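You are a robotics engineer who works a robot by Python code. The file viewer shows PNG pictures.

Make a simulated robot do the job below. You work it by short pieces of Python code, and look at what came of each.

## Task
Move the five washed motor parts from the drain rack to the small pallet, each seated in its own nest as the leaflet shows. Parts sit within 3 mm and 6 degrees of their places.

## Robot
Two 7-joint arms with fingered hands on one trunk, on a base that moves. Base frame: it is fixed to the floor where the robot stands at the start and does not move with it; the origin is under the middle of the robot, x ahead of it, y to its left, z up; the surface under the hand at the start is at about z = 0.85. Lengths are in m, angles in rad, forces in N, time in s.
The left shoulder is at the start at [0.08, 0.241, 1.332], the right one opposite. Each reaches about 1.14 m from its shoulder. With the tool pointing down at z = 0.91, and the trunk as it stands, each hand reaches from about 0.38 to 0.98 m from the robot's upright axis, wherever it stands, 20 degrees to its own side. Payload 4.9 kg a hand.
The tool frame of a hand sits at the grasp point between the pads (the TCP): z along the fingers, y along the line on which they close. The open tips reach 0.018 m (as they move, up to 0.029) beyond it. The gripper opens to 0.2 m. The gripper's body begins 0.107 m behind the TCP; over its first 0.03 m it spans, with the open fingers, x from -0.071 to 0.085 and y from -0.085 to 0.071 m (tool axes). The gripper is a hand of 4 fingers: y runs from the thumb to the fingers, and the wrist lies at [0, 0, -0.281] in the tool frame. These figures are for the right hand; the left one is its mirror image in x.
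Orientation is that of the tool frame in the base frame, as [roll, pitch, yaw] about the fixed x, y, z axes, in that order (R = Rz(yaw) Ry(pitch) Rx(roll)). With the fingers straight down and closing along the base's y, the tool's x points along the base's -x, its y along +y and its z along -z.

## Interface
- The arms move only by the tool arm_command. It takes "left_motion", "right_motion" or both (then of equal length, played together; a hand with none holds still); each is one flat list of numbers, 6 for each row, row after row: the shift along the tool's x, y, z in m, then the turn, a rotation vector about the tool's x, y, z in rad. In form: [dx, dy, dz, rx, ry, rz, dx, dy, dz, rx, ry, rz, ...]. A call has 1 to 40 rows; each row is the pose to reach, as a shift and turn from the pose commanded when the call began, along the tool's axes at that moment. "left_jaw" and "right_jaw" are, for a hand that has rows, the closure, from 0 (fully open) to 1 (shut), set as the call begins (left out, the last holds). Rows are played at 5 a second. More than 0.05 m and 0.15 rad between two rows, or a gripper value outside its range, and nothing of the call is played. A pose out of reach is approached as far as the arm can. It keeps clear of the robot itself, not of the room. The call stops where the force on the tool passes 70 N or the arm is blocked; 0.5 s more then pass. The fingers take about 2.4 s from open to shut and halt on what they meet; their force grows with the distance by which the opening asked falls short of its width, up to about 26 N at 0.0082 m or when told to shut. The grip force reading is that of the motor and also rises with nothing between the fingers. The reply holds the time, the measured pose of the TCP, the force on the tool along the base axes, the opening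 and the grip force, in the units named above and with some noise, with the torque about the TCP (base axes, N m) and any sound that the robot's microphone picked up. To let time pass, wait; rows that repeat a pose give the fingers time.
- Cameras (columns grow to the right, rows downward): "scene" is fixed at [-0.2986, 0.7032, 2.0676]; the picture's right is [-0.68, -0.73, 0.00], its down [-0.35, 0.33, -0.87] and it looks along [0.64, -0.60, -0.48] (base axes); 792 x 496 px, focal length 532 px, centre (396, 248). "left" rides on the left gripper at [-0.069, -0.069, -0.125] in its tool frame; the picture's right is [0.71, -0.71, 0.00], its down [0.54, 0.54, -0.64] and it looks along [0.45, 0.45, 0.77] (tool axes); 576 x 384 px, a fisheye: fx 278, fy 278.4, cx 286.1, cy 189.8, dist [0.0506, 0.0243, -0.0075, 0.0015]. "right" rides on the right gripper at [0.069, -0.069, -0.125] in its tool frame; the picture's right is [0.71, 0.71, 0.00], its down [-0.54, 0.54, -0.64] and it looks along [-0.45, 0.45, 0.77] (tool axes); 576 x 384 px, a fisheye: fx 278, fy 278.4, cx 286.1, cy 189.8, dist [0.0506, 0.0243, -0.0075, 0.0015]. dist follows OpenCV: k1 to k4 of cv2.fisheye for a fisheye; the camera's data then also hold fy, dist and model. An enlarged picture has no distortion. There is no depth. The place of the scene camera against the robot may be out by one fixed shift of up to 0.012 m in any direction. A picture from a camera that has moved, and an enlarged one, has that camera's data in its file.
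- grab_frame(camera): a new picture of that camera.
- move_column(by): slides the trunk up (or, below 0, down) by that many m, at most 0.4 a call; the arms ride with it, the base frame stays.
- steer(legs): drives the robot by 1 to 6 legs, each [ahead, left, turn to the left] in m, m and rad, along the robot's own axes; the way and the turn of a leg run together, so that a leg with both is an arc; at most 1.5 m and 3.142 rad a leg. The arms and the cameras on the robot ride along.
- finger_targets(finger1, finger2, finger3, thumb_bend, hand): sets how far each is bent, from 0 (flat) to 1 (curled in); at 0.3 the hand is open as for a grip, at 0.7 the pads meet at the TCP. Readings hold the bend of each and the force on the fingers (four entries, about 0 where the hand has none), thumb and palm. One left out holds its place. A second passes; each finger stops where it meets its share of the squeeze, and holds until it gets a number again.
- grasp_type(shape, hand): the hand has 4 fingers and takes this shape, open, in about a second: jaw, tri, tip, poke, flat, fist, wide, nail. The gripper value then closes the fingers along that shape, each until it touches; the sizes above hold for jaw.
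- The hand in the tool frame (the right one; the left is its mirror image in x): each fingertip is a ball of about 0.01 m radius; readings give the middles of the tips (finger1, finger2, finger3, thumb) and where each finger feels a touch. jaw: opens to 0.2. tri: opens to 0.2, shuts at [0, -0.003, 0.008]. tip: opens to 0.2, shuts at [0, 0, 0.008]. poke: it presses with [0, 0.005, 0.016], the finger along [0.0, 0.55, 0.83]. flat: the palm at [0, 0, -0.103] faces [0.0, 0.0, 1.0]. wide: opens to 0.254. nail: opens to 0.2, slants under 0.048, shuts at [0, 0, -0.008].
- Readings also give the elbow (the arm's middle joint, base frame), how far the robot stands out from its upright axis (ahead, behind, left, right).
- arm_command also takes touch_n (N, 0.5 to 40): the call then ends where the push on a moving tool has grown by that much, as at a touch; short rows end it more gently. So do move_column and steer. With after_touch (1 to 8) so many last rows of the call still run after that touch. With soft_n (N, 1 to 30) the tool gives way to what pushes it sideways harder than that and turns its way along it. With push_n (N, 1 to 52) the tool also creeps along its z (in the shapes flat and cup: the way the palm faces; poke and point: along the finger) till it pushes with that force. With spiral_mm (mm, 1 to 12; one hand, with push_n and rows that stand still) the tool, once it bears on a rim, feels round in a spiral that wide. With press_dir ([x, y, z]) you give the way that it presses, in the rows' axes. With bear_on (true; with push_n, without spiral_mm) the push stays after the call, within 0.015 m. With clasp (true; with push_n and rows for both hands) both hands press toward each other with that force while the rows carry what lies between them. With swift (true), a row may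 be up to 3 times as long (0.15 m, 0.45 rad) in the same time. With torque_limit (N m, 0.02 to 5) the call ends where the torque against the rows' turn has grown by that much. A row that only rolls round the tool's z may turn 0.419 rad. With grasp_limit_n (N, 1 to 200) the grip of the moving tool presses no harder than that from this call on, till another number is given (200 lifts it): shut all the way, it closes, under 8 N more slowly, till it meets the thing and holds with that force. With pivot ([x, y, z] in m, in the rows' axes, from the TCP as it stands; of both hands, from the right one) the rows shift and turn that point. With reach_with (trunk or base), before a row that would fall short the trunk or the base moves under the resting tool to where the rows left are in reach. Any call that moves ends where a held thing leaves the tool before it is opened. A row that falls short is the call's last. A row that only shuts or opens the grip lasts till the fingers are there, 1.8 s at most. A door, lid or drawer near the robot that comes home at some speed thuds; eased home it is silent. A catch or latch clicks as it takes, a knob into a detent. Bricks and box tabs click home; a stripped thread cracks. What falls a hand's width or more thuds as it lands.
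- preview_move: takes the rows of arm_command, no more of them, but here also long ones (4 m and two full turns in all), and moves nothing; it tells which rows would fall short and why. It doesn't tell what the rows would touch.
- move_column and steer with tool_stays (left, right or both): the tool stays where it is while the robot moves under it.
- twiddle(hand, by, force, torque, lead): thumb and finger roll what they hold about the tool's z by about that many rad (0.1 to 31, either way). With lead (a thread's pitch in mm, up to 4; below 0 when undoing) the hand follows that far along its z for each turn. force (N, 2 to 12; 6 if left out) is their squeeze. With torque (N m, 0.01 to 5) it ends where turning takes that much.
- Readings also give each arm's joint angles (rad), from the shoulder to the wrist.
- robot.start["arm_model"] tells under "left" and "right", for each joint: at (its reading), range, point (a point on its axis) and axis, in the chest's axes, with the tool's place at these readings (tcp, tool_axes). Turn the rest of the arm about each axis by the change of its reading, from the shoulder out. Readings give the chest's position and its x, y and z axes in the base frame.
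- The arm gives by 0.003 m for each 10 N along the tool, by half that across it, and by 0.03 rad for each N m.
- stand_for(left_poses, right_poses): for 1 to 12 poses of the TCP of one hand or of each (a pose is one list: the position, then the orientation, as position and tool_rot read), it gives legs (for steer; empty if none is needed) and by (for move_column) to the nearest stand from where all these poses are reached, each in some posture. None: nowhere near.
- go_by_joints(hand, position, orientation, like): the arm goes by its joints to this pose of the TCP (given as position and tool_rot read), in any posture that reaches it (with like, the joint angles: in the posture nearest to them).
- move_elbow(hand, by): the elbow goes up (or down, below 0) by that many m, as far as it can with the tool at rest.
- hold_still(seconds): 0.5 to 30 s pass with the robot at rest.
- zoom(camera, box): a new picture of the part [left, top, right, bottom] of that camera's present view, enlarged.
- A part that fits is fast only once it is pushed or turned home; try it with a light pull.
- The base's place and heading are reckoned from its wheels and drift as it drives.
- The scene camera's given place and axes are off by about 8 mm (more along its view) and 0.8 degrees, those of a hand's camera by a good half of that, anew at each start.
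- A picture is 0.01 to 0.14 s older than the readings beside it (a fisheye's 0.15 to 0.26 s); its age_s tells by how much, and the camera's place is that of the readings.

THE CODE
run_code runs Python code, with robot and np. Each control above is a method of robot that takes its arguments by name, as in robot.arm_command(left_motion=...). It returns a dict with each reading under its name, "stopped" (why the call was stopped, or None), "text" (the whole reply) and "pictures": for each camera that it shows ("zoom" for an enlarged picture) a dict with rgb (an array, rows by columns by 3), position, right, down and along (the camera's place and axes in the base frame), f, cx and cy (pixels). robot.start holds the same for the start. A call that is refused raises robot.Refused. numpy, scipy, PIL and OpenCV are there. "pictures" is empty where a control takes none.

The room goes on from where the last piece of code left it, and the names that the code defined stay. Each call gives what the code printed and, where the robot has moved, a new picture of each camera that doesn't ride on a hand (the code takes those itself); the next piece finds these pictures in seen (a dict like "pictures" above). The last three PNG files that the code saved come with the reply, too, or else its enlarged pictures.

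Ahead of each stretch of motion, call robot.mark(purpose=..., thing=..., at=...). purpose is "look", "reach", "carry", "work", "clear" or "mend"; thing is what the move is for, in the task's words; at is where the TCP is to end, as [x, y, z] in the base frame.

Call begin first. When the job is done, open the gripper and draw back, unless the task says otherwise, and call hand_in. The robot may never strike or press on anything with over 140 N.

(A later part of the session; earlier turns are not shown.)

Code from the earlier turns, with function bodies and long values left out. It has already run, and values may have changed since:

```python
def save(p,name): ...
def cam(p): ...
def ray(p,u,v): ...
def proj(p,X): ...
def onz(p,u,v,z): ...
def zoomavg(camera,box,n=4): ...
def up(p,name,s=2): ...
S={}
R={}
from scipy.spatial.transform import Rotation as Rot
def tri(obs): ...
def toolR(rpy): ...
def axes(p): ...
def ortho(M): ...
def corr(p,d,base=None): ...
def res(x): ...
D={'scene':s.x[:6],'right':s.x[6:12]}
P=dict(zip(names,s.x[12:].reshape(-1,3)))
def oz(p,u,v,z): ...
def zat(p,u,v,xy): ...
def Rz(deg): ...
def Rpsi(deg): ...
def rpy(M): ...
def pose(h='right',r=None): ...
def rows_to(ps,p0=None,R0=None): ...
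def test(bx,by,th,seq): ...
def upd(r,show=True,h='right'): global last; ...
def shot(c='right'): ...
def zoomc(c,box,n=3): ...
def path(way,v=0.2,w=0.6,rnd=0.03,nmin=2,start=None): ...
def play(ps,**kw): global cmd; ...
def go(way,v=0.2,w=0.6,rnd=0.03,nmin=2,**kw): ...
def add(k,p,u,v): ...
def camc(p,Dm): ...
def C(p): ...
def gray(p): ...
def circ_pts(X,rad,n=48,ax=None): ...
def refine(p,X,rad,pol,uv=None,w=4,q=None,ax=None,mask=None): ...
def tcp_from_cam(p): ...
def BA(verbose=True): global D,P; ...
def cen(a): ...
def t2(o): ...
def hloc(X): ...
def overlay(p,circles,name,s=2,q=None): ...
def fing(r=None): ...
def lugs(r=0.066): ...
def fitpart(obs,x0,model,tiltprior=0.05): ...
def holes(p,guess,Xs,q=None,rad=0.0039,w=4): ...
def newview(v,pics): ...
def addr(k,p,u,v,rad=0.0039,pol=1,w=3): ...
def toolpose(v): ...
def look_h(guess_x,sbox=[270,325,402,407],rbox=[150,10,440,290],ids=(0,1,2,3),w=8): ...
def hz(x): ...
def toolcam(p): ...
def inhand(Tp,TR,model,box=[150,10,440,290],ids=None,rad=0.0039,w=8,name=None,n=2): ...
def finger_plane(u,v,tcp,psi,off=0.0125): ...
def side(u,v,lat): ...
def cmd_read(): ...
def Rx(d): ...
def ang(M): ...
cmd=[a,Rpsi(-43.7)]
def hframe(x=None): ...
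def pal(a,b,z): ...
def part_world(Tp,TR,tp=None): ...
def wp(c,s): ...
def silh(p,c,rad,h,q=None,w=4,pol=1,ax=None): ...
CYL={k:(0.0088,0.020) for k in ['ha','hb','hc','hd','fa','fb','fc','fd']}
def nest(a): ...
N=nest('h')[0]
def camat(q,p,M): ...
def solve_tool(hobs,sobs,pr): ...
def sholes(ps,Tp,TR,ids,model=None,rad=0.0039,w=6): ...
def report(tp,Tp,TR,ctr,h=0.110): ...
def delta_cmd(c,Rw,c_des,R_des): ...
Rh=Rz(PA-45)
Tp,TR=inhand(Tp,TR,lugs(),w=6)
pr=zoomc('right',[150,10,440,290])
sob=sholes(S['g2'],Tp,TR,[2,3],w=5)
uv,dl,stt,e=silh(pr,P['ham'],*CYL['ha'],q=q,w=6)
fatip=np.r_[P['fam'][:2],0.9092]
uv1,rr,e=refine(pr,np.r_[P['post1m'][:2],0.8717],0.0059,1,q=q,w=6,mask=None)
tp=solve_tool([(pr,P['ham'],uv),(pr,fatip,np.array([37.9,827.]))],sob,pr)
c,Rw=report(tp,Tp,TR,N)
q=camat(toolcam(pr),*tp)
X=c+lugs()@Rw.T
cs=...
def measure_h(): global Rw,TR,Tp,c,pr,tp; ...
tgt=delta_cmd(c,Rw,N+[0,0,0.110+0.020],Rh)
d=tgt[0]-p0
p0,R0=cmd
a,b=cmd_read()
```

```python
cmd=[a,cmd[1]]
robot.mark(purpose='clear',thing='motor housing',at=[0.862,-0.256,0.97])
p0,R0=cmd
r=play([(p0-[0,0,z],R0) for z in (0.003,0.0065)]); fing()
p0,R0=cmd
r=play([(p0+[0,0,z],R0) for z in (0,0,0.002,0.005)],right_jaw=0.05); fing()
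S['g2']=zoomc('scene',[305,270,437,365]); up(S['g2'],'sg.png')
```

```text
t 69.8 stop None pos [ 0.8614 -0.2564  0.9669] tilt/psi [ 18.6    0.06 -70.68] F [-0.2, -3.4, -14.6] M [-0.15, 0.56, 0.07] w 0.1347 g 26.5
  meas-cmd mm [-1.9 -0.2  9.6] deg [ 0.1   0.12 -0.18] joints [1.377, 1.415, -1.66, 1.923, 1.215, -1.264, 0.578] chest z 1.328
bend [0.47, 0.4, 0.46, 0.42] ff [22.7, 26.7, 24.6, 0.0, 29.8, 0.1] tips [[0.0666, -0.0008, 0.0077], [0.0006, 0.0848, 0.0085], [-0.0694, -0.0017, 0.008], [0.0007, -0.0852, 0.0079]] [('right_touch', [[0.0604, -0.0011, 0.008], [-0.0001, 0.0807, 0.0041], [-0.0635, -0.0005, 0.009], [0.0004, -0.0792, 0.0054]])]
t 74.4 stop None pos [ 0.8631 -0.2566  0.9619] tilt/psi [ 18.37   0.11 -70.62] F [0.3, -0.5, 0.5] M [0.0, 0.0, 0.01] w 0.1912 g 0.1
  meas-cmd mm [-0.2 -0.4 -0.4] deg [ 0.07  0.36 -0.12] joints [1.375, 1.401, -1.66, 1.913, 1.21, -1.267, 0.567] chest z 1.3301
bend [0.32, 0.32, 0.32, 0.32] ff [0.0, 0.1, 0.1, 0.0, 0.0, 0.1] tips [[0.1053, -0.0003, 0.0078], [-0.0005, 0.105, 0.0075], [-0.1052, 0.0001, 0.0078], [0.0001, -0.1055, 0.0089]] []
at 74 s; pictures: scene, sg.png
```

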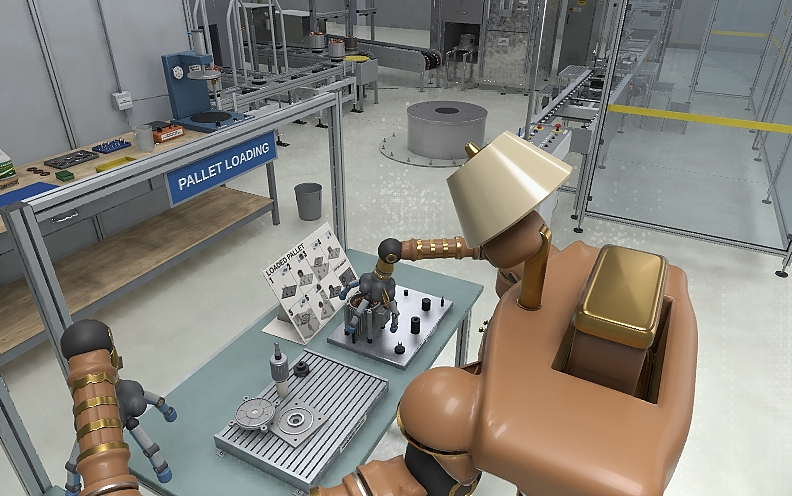

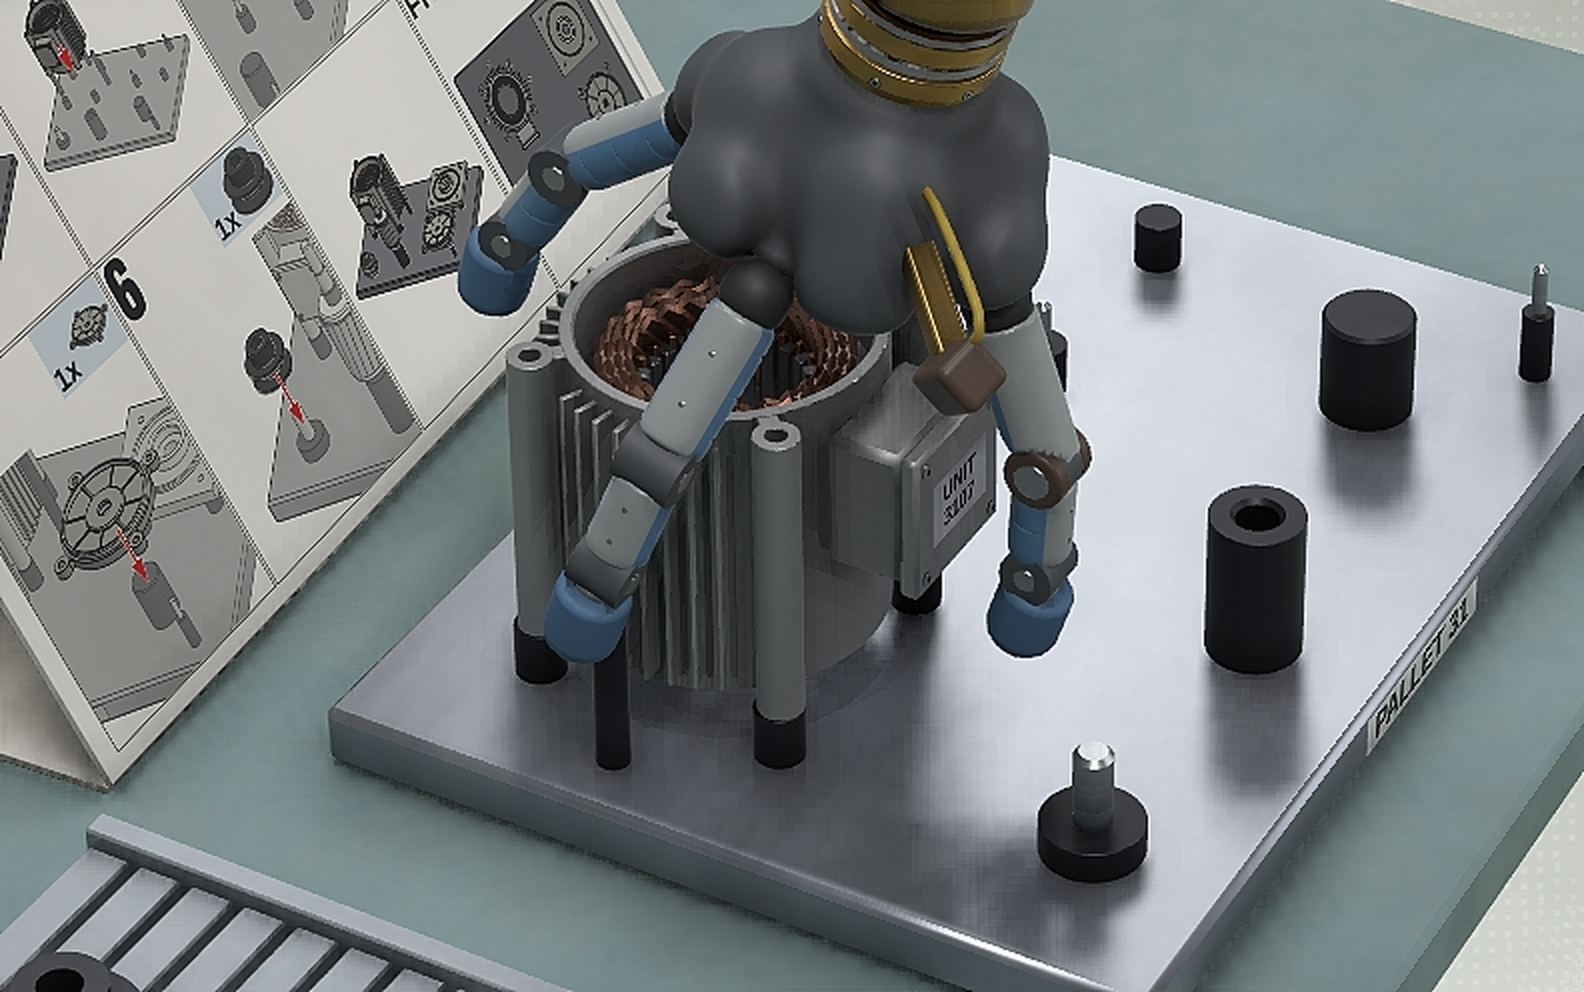

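```python
def hand_spheres(rs):
    out=[]
    for r_,d in zip(rs,[(1,0),(0,1),(-1,0),(0,-1)]):
        rk=np.interp(r_,[.011,.035,.068,.083,.103,.11],[.055,.076,.089,.094,.0955,.096]); rd=np.interp(r_,[.011,.035,.068,.083,.103,.11],[.034,.057,.084,.093,.104,.110])
        js=np.array([(.047,-.108),(rk,-.055),(rd,-.017),(r_,.006)])
        for i in range(3):
            for s in np.linspace(0,1,5): a=js[i]*(1-s)+js[i+1]*s; out.append([a[0]*d[0],a[0]*d[1],a[1],0.0125])
    for a in np.radians(np.arange(0,360,30)): out.append([.045*np.cos(a),.045*np.sin(a),-.13,.027])
    out+=[[0,0,-.13,.027],[.076,-.076,-.135,.02],[0,0,-.2,.045],[0,0,-.281,.05]]
    return np.array(out)
Ec=cen('E'); Fc=cen('F'); RT=P['Rtop'].copy(); PT=P['Ptop'].copy()
def cyl(c,r,z0,z1): return [c[0],c[1],r,z0,z1]
OB={'rotor':[cyl(RT,.0265,.95,1.024),cyl(RT,.011,1.02,1.038),cyl(RT,.0075,1.03,1.083)],'holder':[cyl(RT,.017,.89,.946)],
    'shield':[cyl(Ec,.056,.915,.934)]+[cyl(P['E%d'%i],.0085,.919,.9315) for i in range(1,5)],'spost':[cyl(Ec,.018,.89,.932)],
    'pulley':[cyl(PT,.0235,.89,.909),cyl(PT,.014,.9,.9225)],
    'housing':[cyl(N,.063,.89,1.002)]+[cyl(P[k+'m'],.0085,.87,1.002) for k in ['ha','hb','hc','hd']]+[cyl(pal(-0.072,b,0),.0165,.936,.991) for b in (-.012,0,.012)],
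    'posts':[cyl(P[k+'m'],.006,.87,.957) for k in ['post1','post2','post3']],
    'socket':[cyl(P['rotm'],.017,.87,.927)],'epost':[cyl(P['epostm'],.017,.87,.9115),cyl(P['epinm'],.006,.87,.919)],'pulpin':[cyl(P['pulm'],.018,.87,.885),cyl(P['pulm'],.007,.87,.912)]}
def clear(ps,rs,extra=None,skip=(),sub=4):
    H=hand_spheres(rs if hasattr(rs,'__len__') else [rs]*4); H=H if extra is None else np.r_[H,extra]; res={}
    full=[tuple(cmd)]+list(ps)
    for i in range(len(full)-1):
        for s in np.linspace(0,1,sub+1)[1:]:
            p=full[i][0]*(1-s)+full[i+1][0]*s; M=Rot.from_rotvec(Rot.from_matrix(full[i+1][1]@full[i][1].T).as_rotvec()*s).as_matrix()@full[i][1]
            W=p+H[:,:3]@M.T
            for k,cs in OB.items():
                if k in skip: continue
                for x,y,r_,z0,z1 in cs:
                    dr=np.hypot(W[:,0]-x,W[:,1]-y)-r_; dz=np.maximum(z0-W[:,2],W[:,2]-z1)
                    d=(np.hypot(np.maximum(dr,0),np.maximum(dz,0))+np.minimum(np.maximum(dr,dz),0)-H[:,3]).min()
                    if d<res.get(k,(9,))[0]: res[k]=(d,i)
    print('  clear mm',{k:(round(v[0]*1000),v[1]) for k,v in res.items() if v[0]<0.04})
FY=np.mean([(np.degrees(np.arctan2(*(P['F%d'%i]-Fc)[1::-1]))-45)%90 for i in range(1,5)]); print(Fc,FY,Ec,RT,PT)
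gF=Fc+Rz(FY)@[-0.018,-0.023,0]; gF[2]=0.908
a,b=cmd_read(); print(a,cmd[0])
way=[(cmd[0]+[-0.004,0,0.112],Rpsi(-70.5)@Rx(-10)),([0.665,-0.04,1.085],Rpsi(-12)),(np.r_[gF[:2],1.03],Rpsi(FY)),(gF+[0,0,0.008],Rpsi(FY))]
ps_=path(way,v=0.2,w=0.65,rnd=[0.035,0.08,0.05]); print(len(ps_)); clear(ps_,0.105)
print(robot.preview_move(right_motion=rows_to(ps_,*cmd))['text'])
```

```text
[0.6653 0.1769 0.8998] 10.517086636059345 [0.743  0.258  0.9313] [0.7959 0.1385 1.0829] [0.8318 0.0465 0.9219]
[ 0.8632 -0.2557  0.9624] [ 0.8633 -0.2562  0.9623]
21
  clear mm {'rotor': (0, 16), 'holder': (22, 19), 'shield': (10, 19), 'housing': (8, 0), 'posts': (12, 0)}
every row is in reach
right fingertips at the last pose, as now bent (base frame): [[0.549, 0.133, 0.909], [0.633, 0.255, 0.909], [0.755, 0.171, 0.909], [0.671, 0.048, 0.908]]
at 74 s; pictures: scene
```

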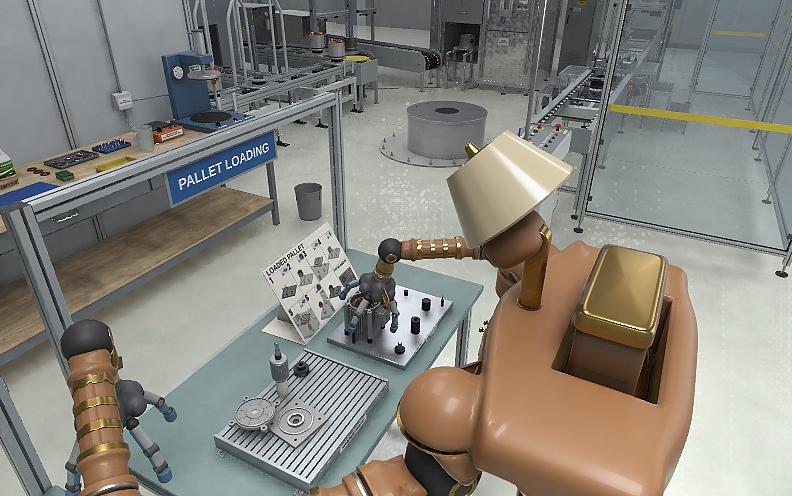

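```python
way=[(cmd[0]+[-0.004,0,0.112],Rpsi(-70.5)@Rx(-10)),([0.64,-0.04,1.075],Rpsi(-10)),([0.63,0.15,1.05],Rpsi(FY)),(np.r_[gF[:2],0.955],Rpsi(FY)),(gF+[0,0,0.008],Rpsi(FY))]
ps_=path(way,v=0.18,w=0.62,rnd=[0.035,0.08,0.045,0.02]); print(len(ps_)); clear(ps_,0.105)
robot.mark(purpose='reach',thing='flange',at=list(map(float,gF)))
r=play(ps_); fing()
V=shot(); up(V,'v.png')
S['g2']=zoomc('scene',[230,365,362,447]); up(S['g2'],'sg.png')
```

```text
24
  clear mm {'rotor': (12, 22), 'holder': (22, 22), 'shield': (10, 22), 'housing': (8, 0), 'posts': (12, 0)}
t 80.4 stop None pos [0.6511 0.1522 0.9172] tilt/psi [-0.03  0.   10.35] F [-0.4, -0.6, -0.1] M [0.0, -0.05, 0.02] w 0.1912 g 0.0
  meas-cmd mm [-0.7  1.2  1.2] deg [-0.03 -0.01 -0.17] joints [0.518, 1.443, -1.754, 1.881, 1.388, -1.436, -0.035] chest z 1.3272
bend [0.32, 0.32, 0.32, 0.32] ff [0.1, 0.0, 0.0, 0.0, 0.0, 0.0] tips [[0.1053, -0.0003, 0.0078], [-0.0005, 0.105, 0.0075], [-0.1052, 0.0001, 0.0078], [-0.0005, -0.1044, 0.0091]] []
at 80 s; pictures: scene, v.png, sg.png
```

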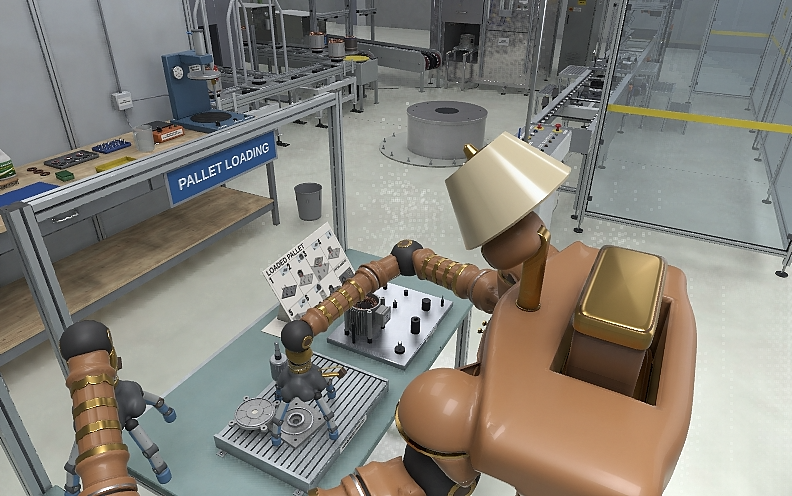

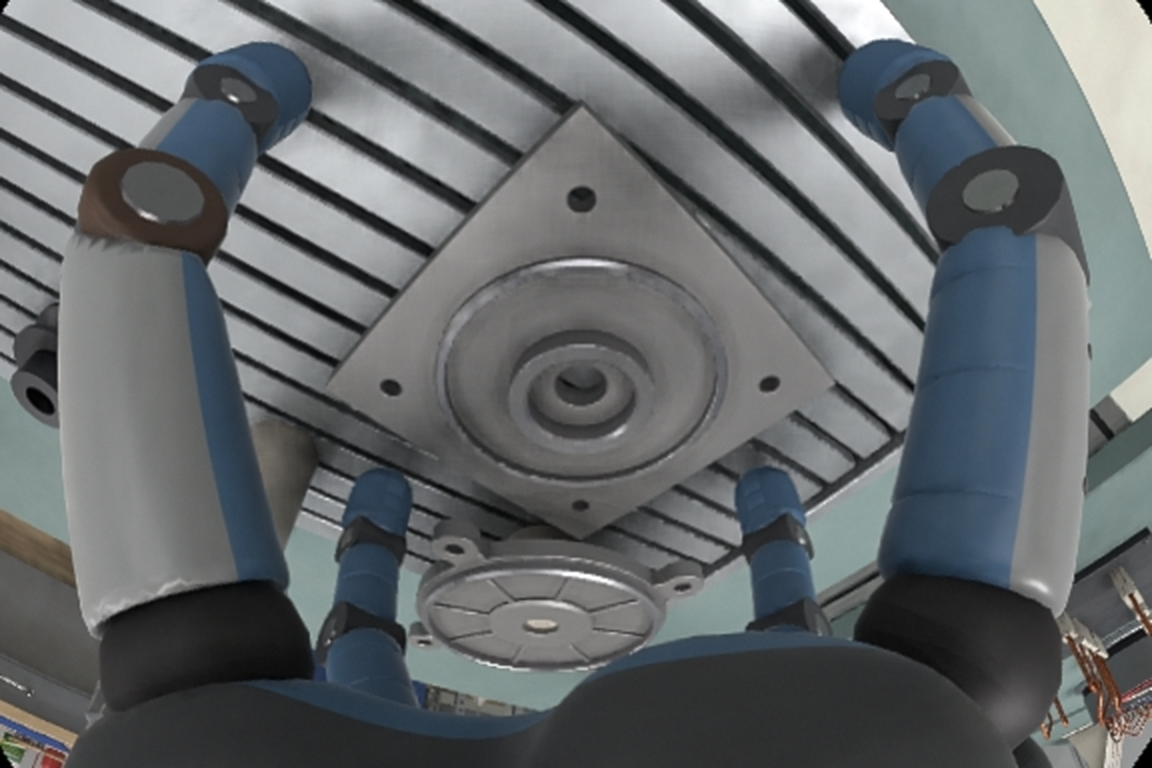

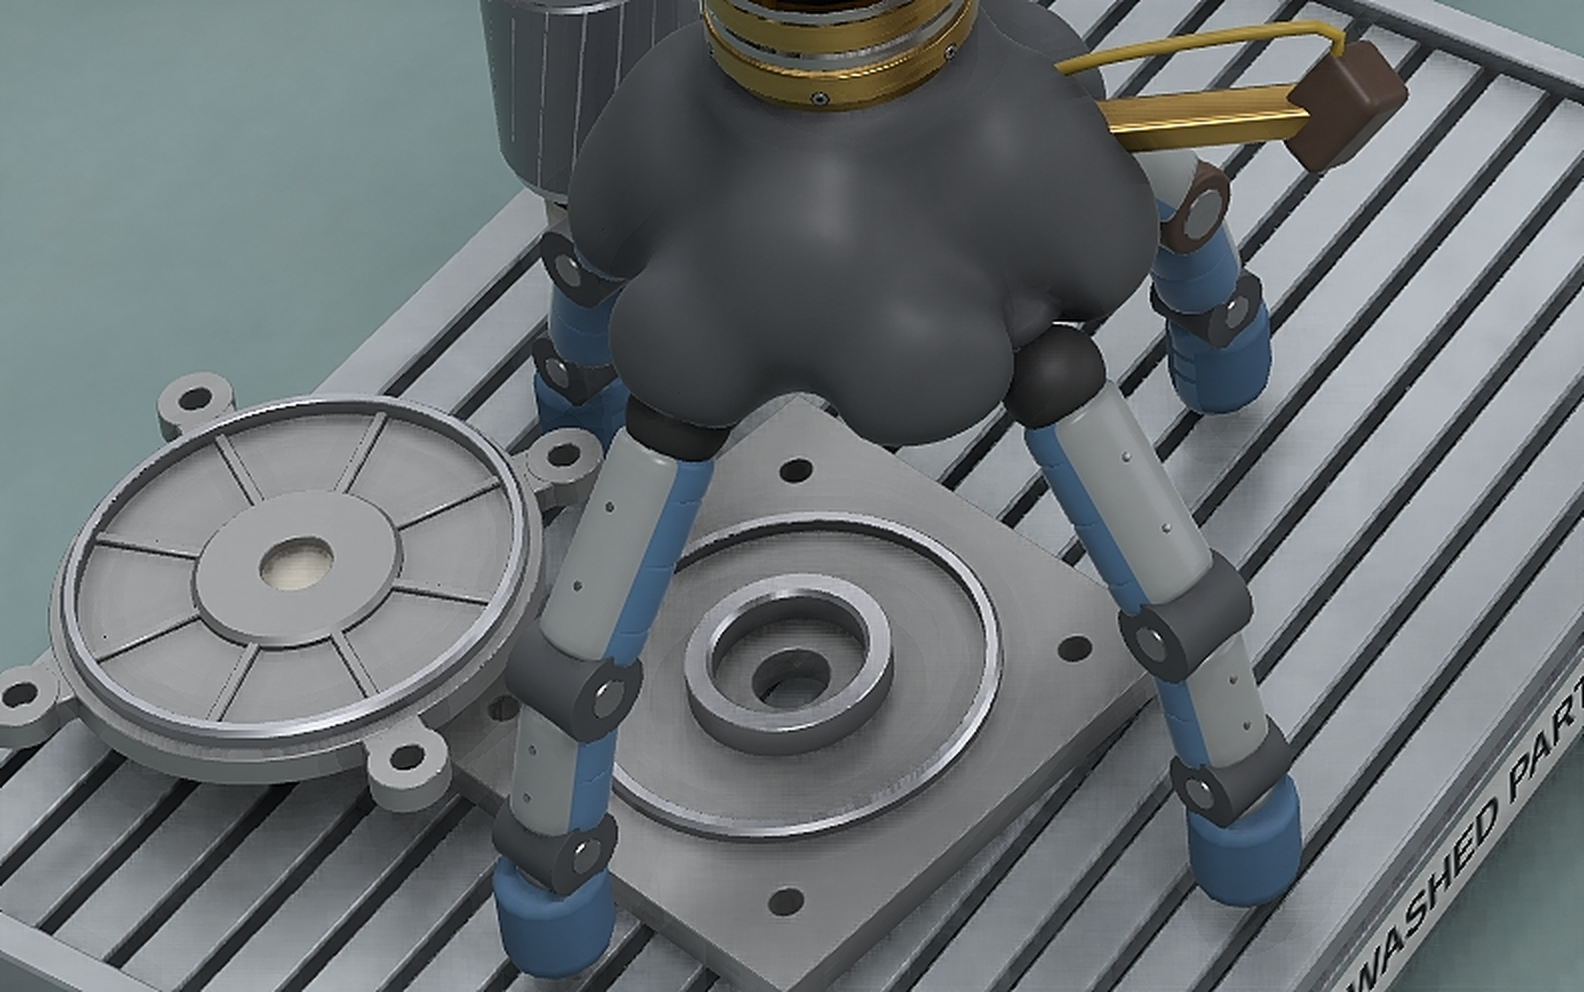

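```python
R['f0']=zoomc('right',[150,60,430,345]); newview('v4',[R['f0']]); q=C(R['f0'])
for k in ['F1','F2','F3','F4','E2','E3']:
    u,v=proj(q,P[k])[0]*2; addr(k,R['f0'],u,v,w=7,rad=0.0039 if k[0]=='F' else 0.0037)
BA(False); print(D['right'],D['v4'],toolpose('v4')[0],ang(toolpose('v4')[1]))
overlay(R['f0'],[(P[k],0.0039) for k in ['F1','F2','F3','F4','E1','E2','E3','E4']],'rg.png')
print(nest('h')[0],nest('f')[0],cen('F'),cen('E'))
p0,R0=cmd
r=play([(p0-[0,0,z],R0) for z in (0.003,0.006,0.008,0.0095,0.011,0.0125,0.014)],touch_n=6); fing()
a,b=cmd_read(); print(a,ang(b))
```

```text
F1 [ 3.4 -5.5] 3.94 0.1
F2 [ 4.6 -8. ] 4.0 0.1
F3 [ 4.4 -6.2] 3.89 0.08
F4 [ 3.4 -3.8] 3.83 0.12
E2 [ 4.2 -4.5] 3.59 0.09
E3 [ 4.7 -4.5] 3.51 0.11
[-0.001   0.0022  0.0018 -0.0014  0.0035  0.0054] [ 0.0004  0.0001  0.0004 -0.      0.0004 -0.0008] [0.6517 0.1524 0.9168] [   0.24 -134.     10.31]
[ 0.8765 -0.252   0.8815] [ 0.9709 -0.4573  0.8815] [0.6649 0.1764 0.8996] [0.7424 0.2578 0.9311]
t 82.3 stop stopped in row 7 (right hand): the force on the tool changed by as much as was asked; the commanded pose now lies on the row's line, as far along as the tool got pos [0.652  0.1528 0.9063] tilt/psi [-0.03  0.   10.35] F [0.0, -0.2, 2.1] M [0.03, 0.02, -0.05] w 0.1896 g 0.2
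STOPPED; cmd not updated
  meas-cmd mm [ 0.2  1.8 -9.7] deg [-0.03 -0.01 -0.17] joints [0.517, 1.442, -1.772, 1.876, 1.381, -1.419, -0.035] chest z 1.3259
bend [0.32, 0.32, 0.32, 0.32] ff [0.9, 0.4, 0.5, 0.0, 0.2, 0.1] tips [[0.1053, -0.0003, 0.0078], [-0.0005, 0.105, 0.0075], [-0.1052, 0.0001, 0.0078], [0.0001, -0.1046, 0.0078]] [('right_touch', [[0.1067, 0.0004, 0.017], [-0.0011, 0.1056, 0.0173], [-0.1045, 0.0008, 0.0168], None])]
[0.6519 0.1517 0.9067] [  0.08 100.59  10.45]
at 82 s; pictures: scene, rg.png
```

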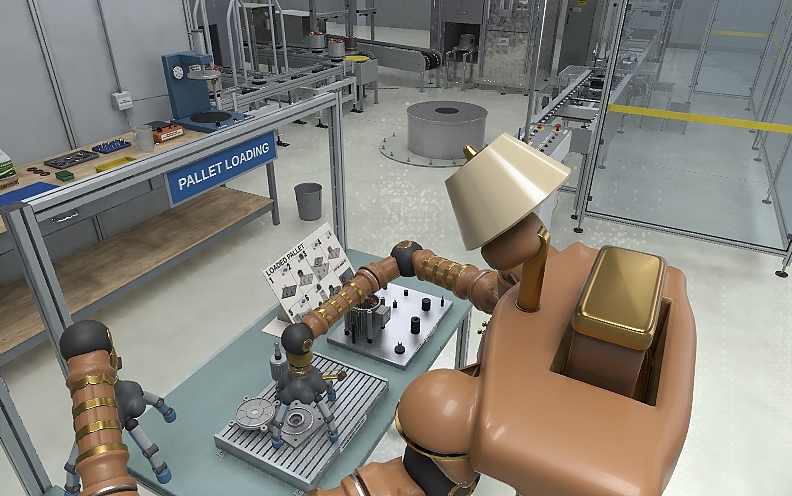

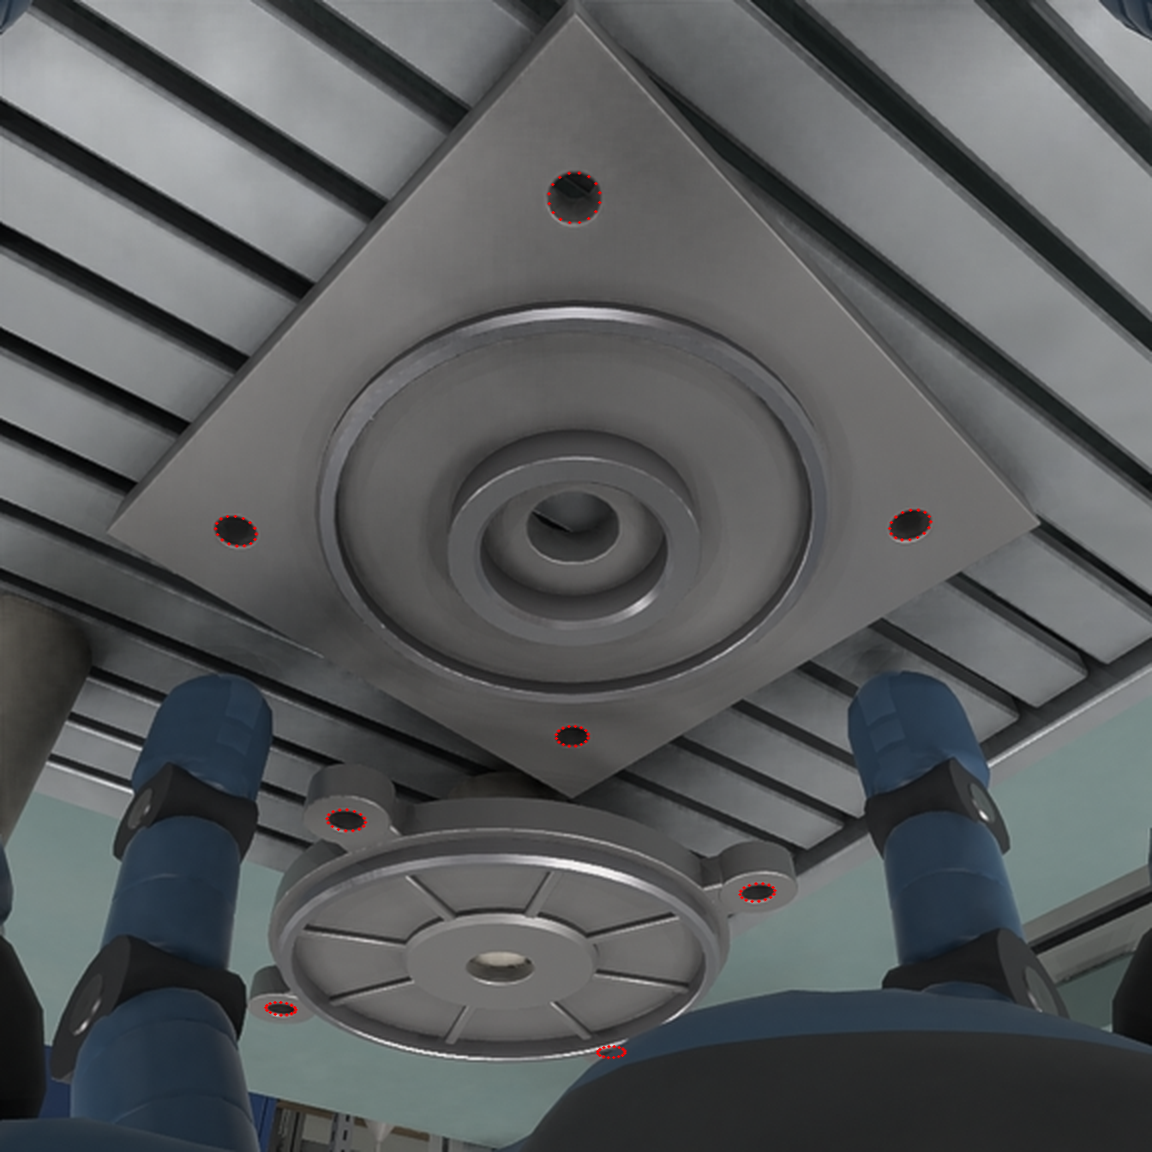

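```python
cmd=[a,cmd[1]]; p0,R0=cmd
r=play([(p0-[0,0,0.0006],R0)]*12,right_jaw=1.0); fing(); print(r.get('right_mean force'))
V=shot(); up(V,'v.png')
S['g2']=zoomc('scene',[230,365,362,447]); overlay(S['g2'],[(P[k],0.0039) for k in ['F1','F2','F3','F4','E1','E2','E3','E4']],'sg.png')
```

```text
t 85.2 stop None pos [0.6515 0.1525 0.9085] tilt/psi [-0.03  0.34 10.35] F [-1.3, 0.5, 4.5] M [0.03, 0.16, 0.01] w 0.1573 g 0.0
  meas-cmd mm [-0.4  0.8  2.4] deg [-0.1   0.33 -0.17] joints [0.517, 1.442, -1.768, 1.873, 1.388, -1.421, -0.04] chest z 1.3259
bend [0.42, 0.36, 0.37, 0.39] ff [3.0, 0.5, 1.9, 0.1, 0.1, 0.1] tips [[0.0801, 0.0, 0.0077], [-0.0003, 0.0948, 0.0076], [-0.0925, -0.0004, 0.008], [-0.0005, -0.0875, 0.0075]] [('right_touch', [[0.0813, -0.0007, 0.0192], [-0.0036, 0.1, 0.0186], [-0.0915, -0.0015, 0.0141], None])]
[-0.28, 0.13, 4.4]
at 86 s; pictures: scene, v.png, sg.png
```

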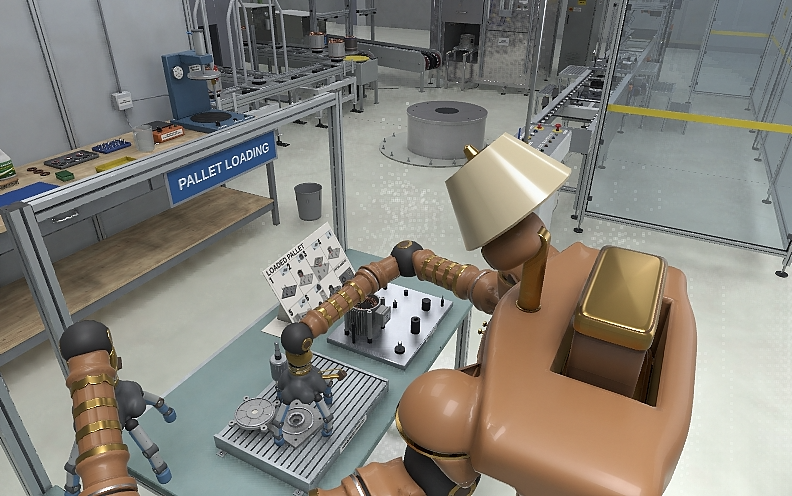

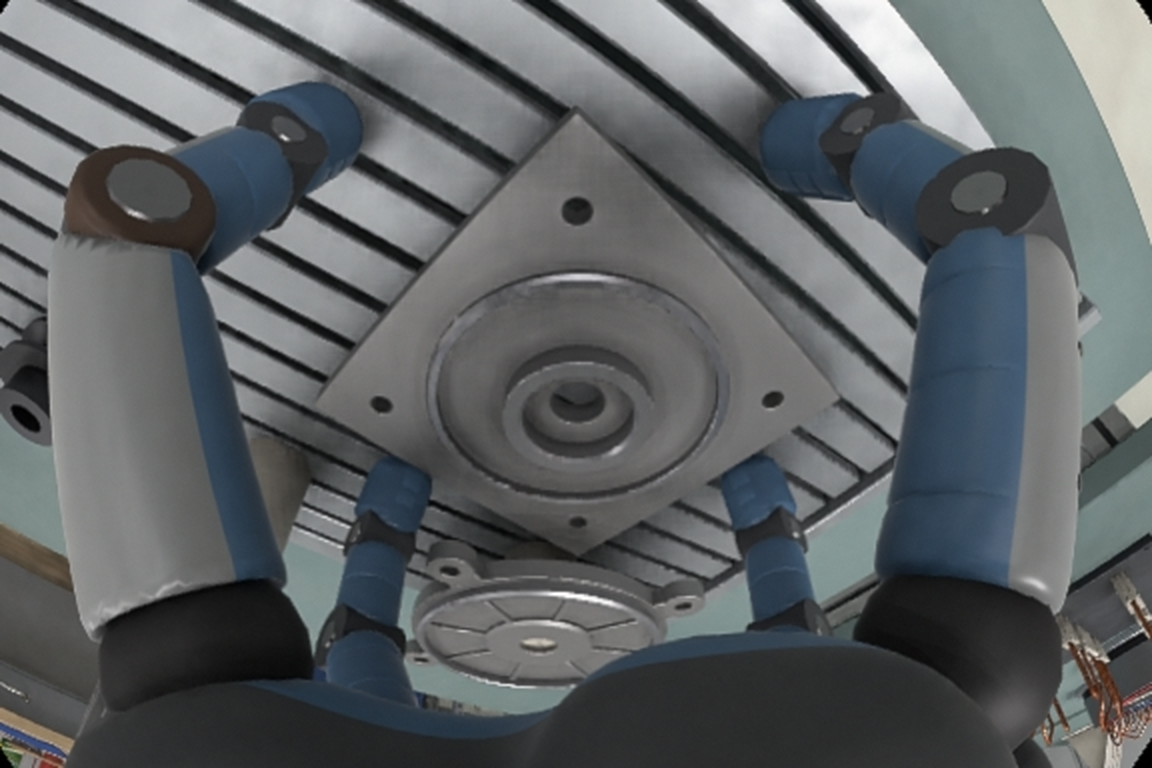

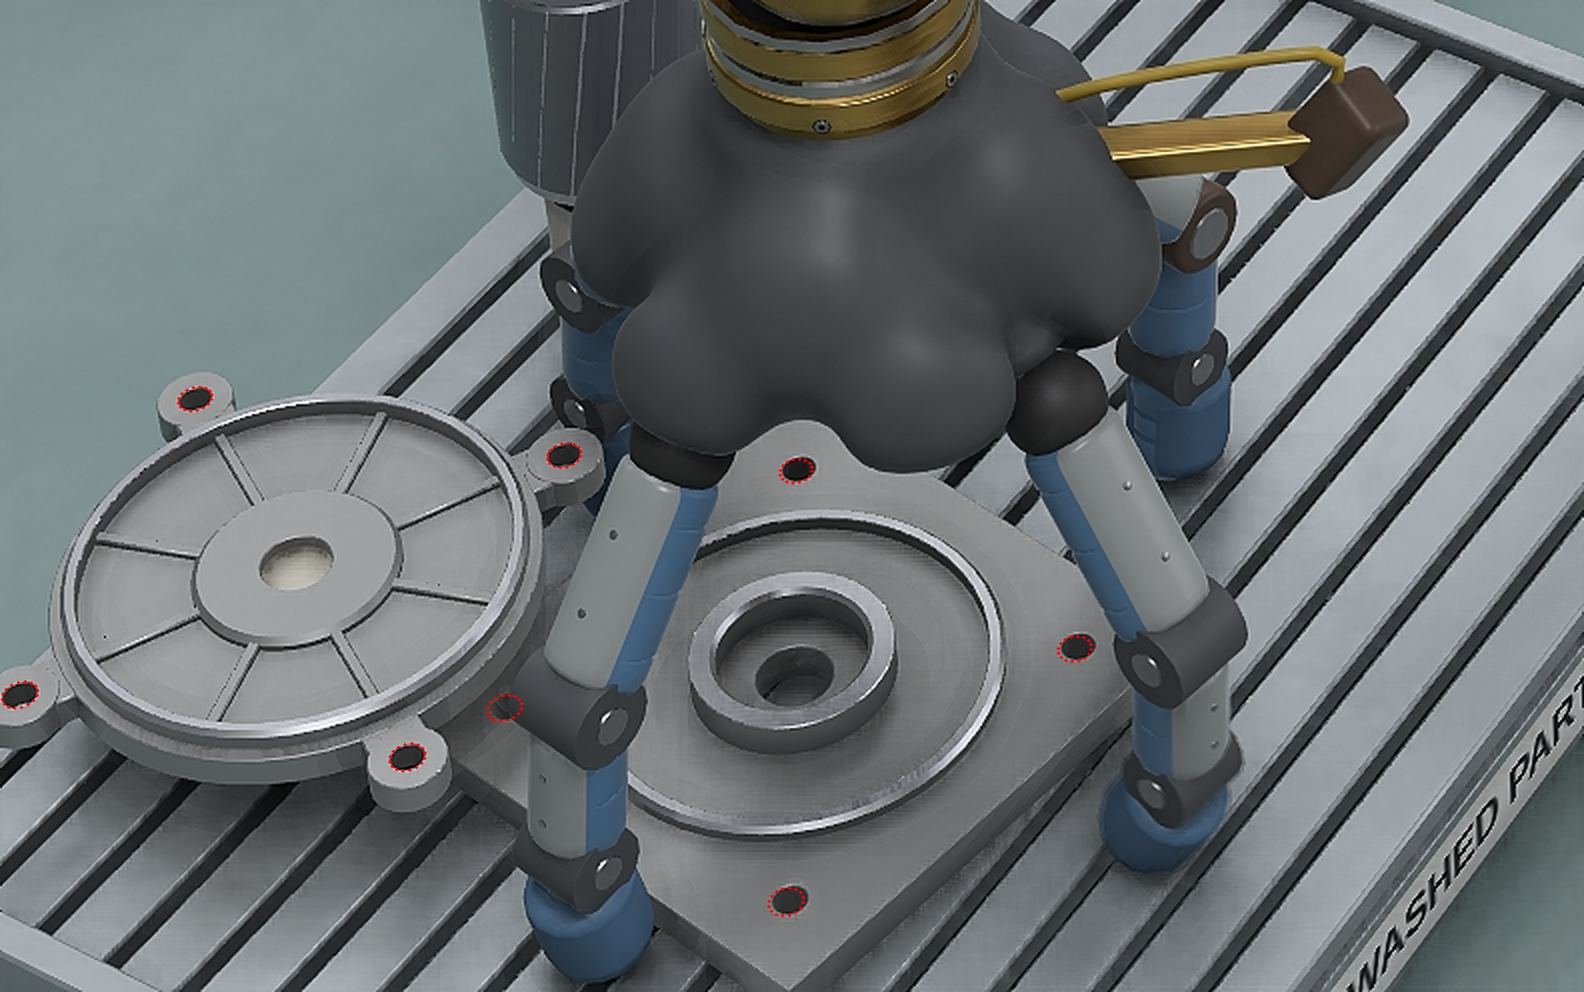

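```python
p0,R0=cmd
r=play([(p0-[0,0,0.0008],R0)]*14); fing(); print(r.get('right_mean force'))
V=shot(); up(V,'v.png')
```

```text
t 91.4 stop None pos [0.6522 0.1534 0.9095] tilt/psi [ 0.78  0.06 10.35] F [-1.2, 3.9, 5.6] M [0.36, 0.11, -0.01] w 0.1197 g 26.2
  meas-cmd mm [0.3 1.7 4.2] deg [ 0.76  0.2  -0.17] joints [0.522, 1.438, -1.766, 1.878, 1.382, -1.412, -0.04] chest z 1.3265
bend [0.53, 0.4, 0.38, 0.49] ff [22.3, 21.2, 22.7, 0.0, 5.1, 0.0] tips [[0.0528, -0.0052, 0.007], [0.0008, 0.0856, 0.0099], [-0.0905, -0.0032, 0.0083], [0.0, -0.059, 0.0068]] [('right_touch', [[0.0475, -0.0055, 0.0088], [-0.0006, 0.0806, 0.013], [-0.0834, -0.0044, 0.0093], [0.0008, -0.052, 0.0071]])]
[-1.05, 1.05, 6.81]
at 91 s; pictures: scene, v.png
```

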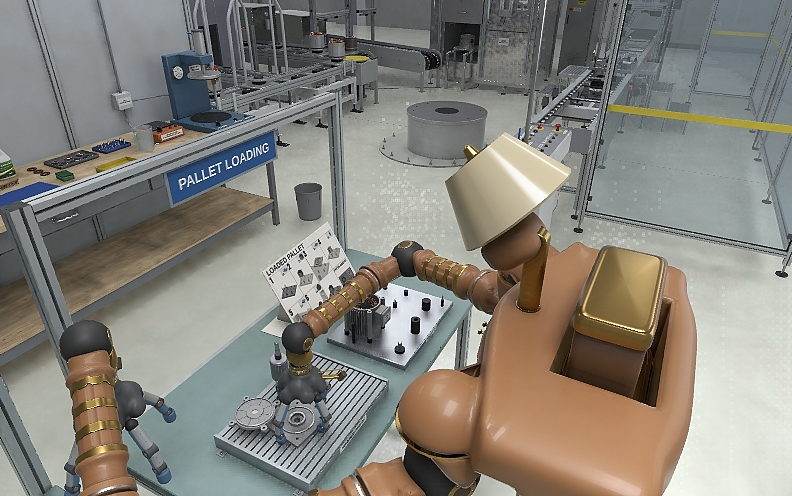

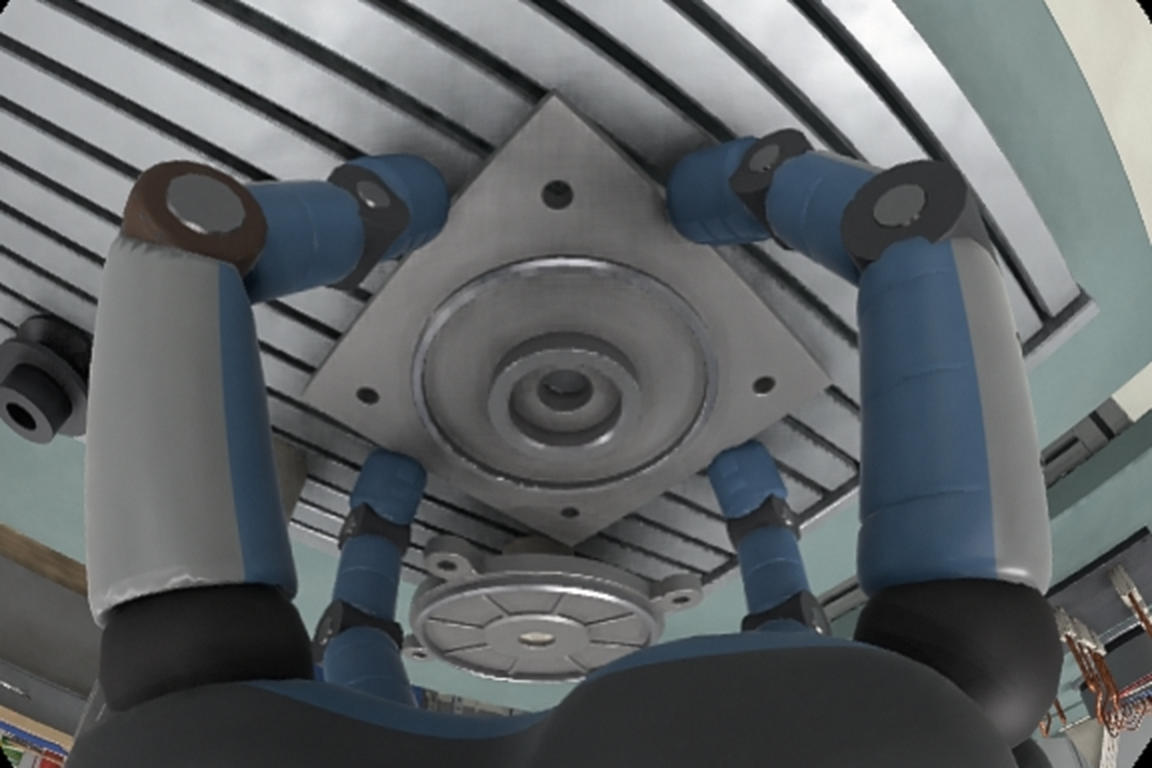

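```python
FB=[150,60,430,345]
p,M=pose(); Tp,TR=inhand(M.T@(cen('F')+Rz(FY)@[0,-0.006,0]-p),M.T@Rz(FY-45),lugs(),box=FB,w=16,name='rg0.png')
robot.mark(purpose='carry',thing='flange',at=[0.652,0.152,0.915])
p0,R0=cmd
r=play([(p0+[0,0,z],R0) for z in (0.0005,0.0015,0.003,0.005,0.007,0.009,0.010,0.010,0.010)]); fing(); print(r.get('right_mean force'))
Tp,TR=inhand(Tp,TR,lugs(),box=FB,w=12,name='rg.png')
S['g2']=zoomc('scene',[230,365,362,447]); up(S['g2'],'sg.png')
```

```text
in hand mm [-17.8   14.19   9.72] axis tilt deg [-0.08  0.9 ] yaw -136.15 res 0.11
t 93.3 stop None pos [0.6528 0.1531 0.9169] tilt/psi [ 0.61 -0.29 10.35] F [0.4, 3.2, 4.9] M [0.38, -0.04, 0.11] w 0.1069 g 26.0
  meas-cmd mm [0.9 1.4 1.6] deg [ 0.65 -0.17 -0.17] joints [0.524, 1.449, -1.756, 1.887, 1.388, -1.422, -0.037] chest z 1.3264
bend [0.55, 0.46, 0.42, 0.5] ff [17.4, 15.8, 22.3, 0.0, 1.8, 0.0] tips [[0.0467, -0.0026, 0.0064], [0.0007, 0.0692, 0.0094], [-0.081, -0.0029, 0.0086], [-0.0002, -0.0558, 0.0063]] [('right_touch', [[0.046, -0.002, 0.018], [-0.0026, 0.0701, 0.0197], [-0.084, -0.0077, 0.0189], [0.0054, -0.0583, 0.017]])]
[-0.3, 2.61, 5.45]
  in hand mm [-16.5   13.08   5.16] axis tilt deg [-1.01 -2.53] yaw -136.87 res 1.37
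at 93 s; pictures: scene, rg0.png, rg.png, sg.png
```

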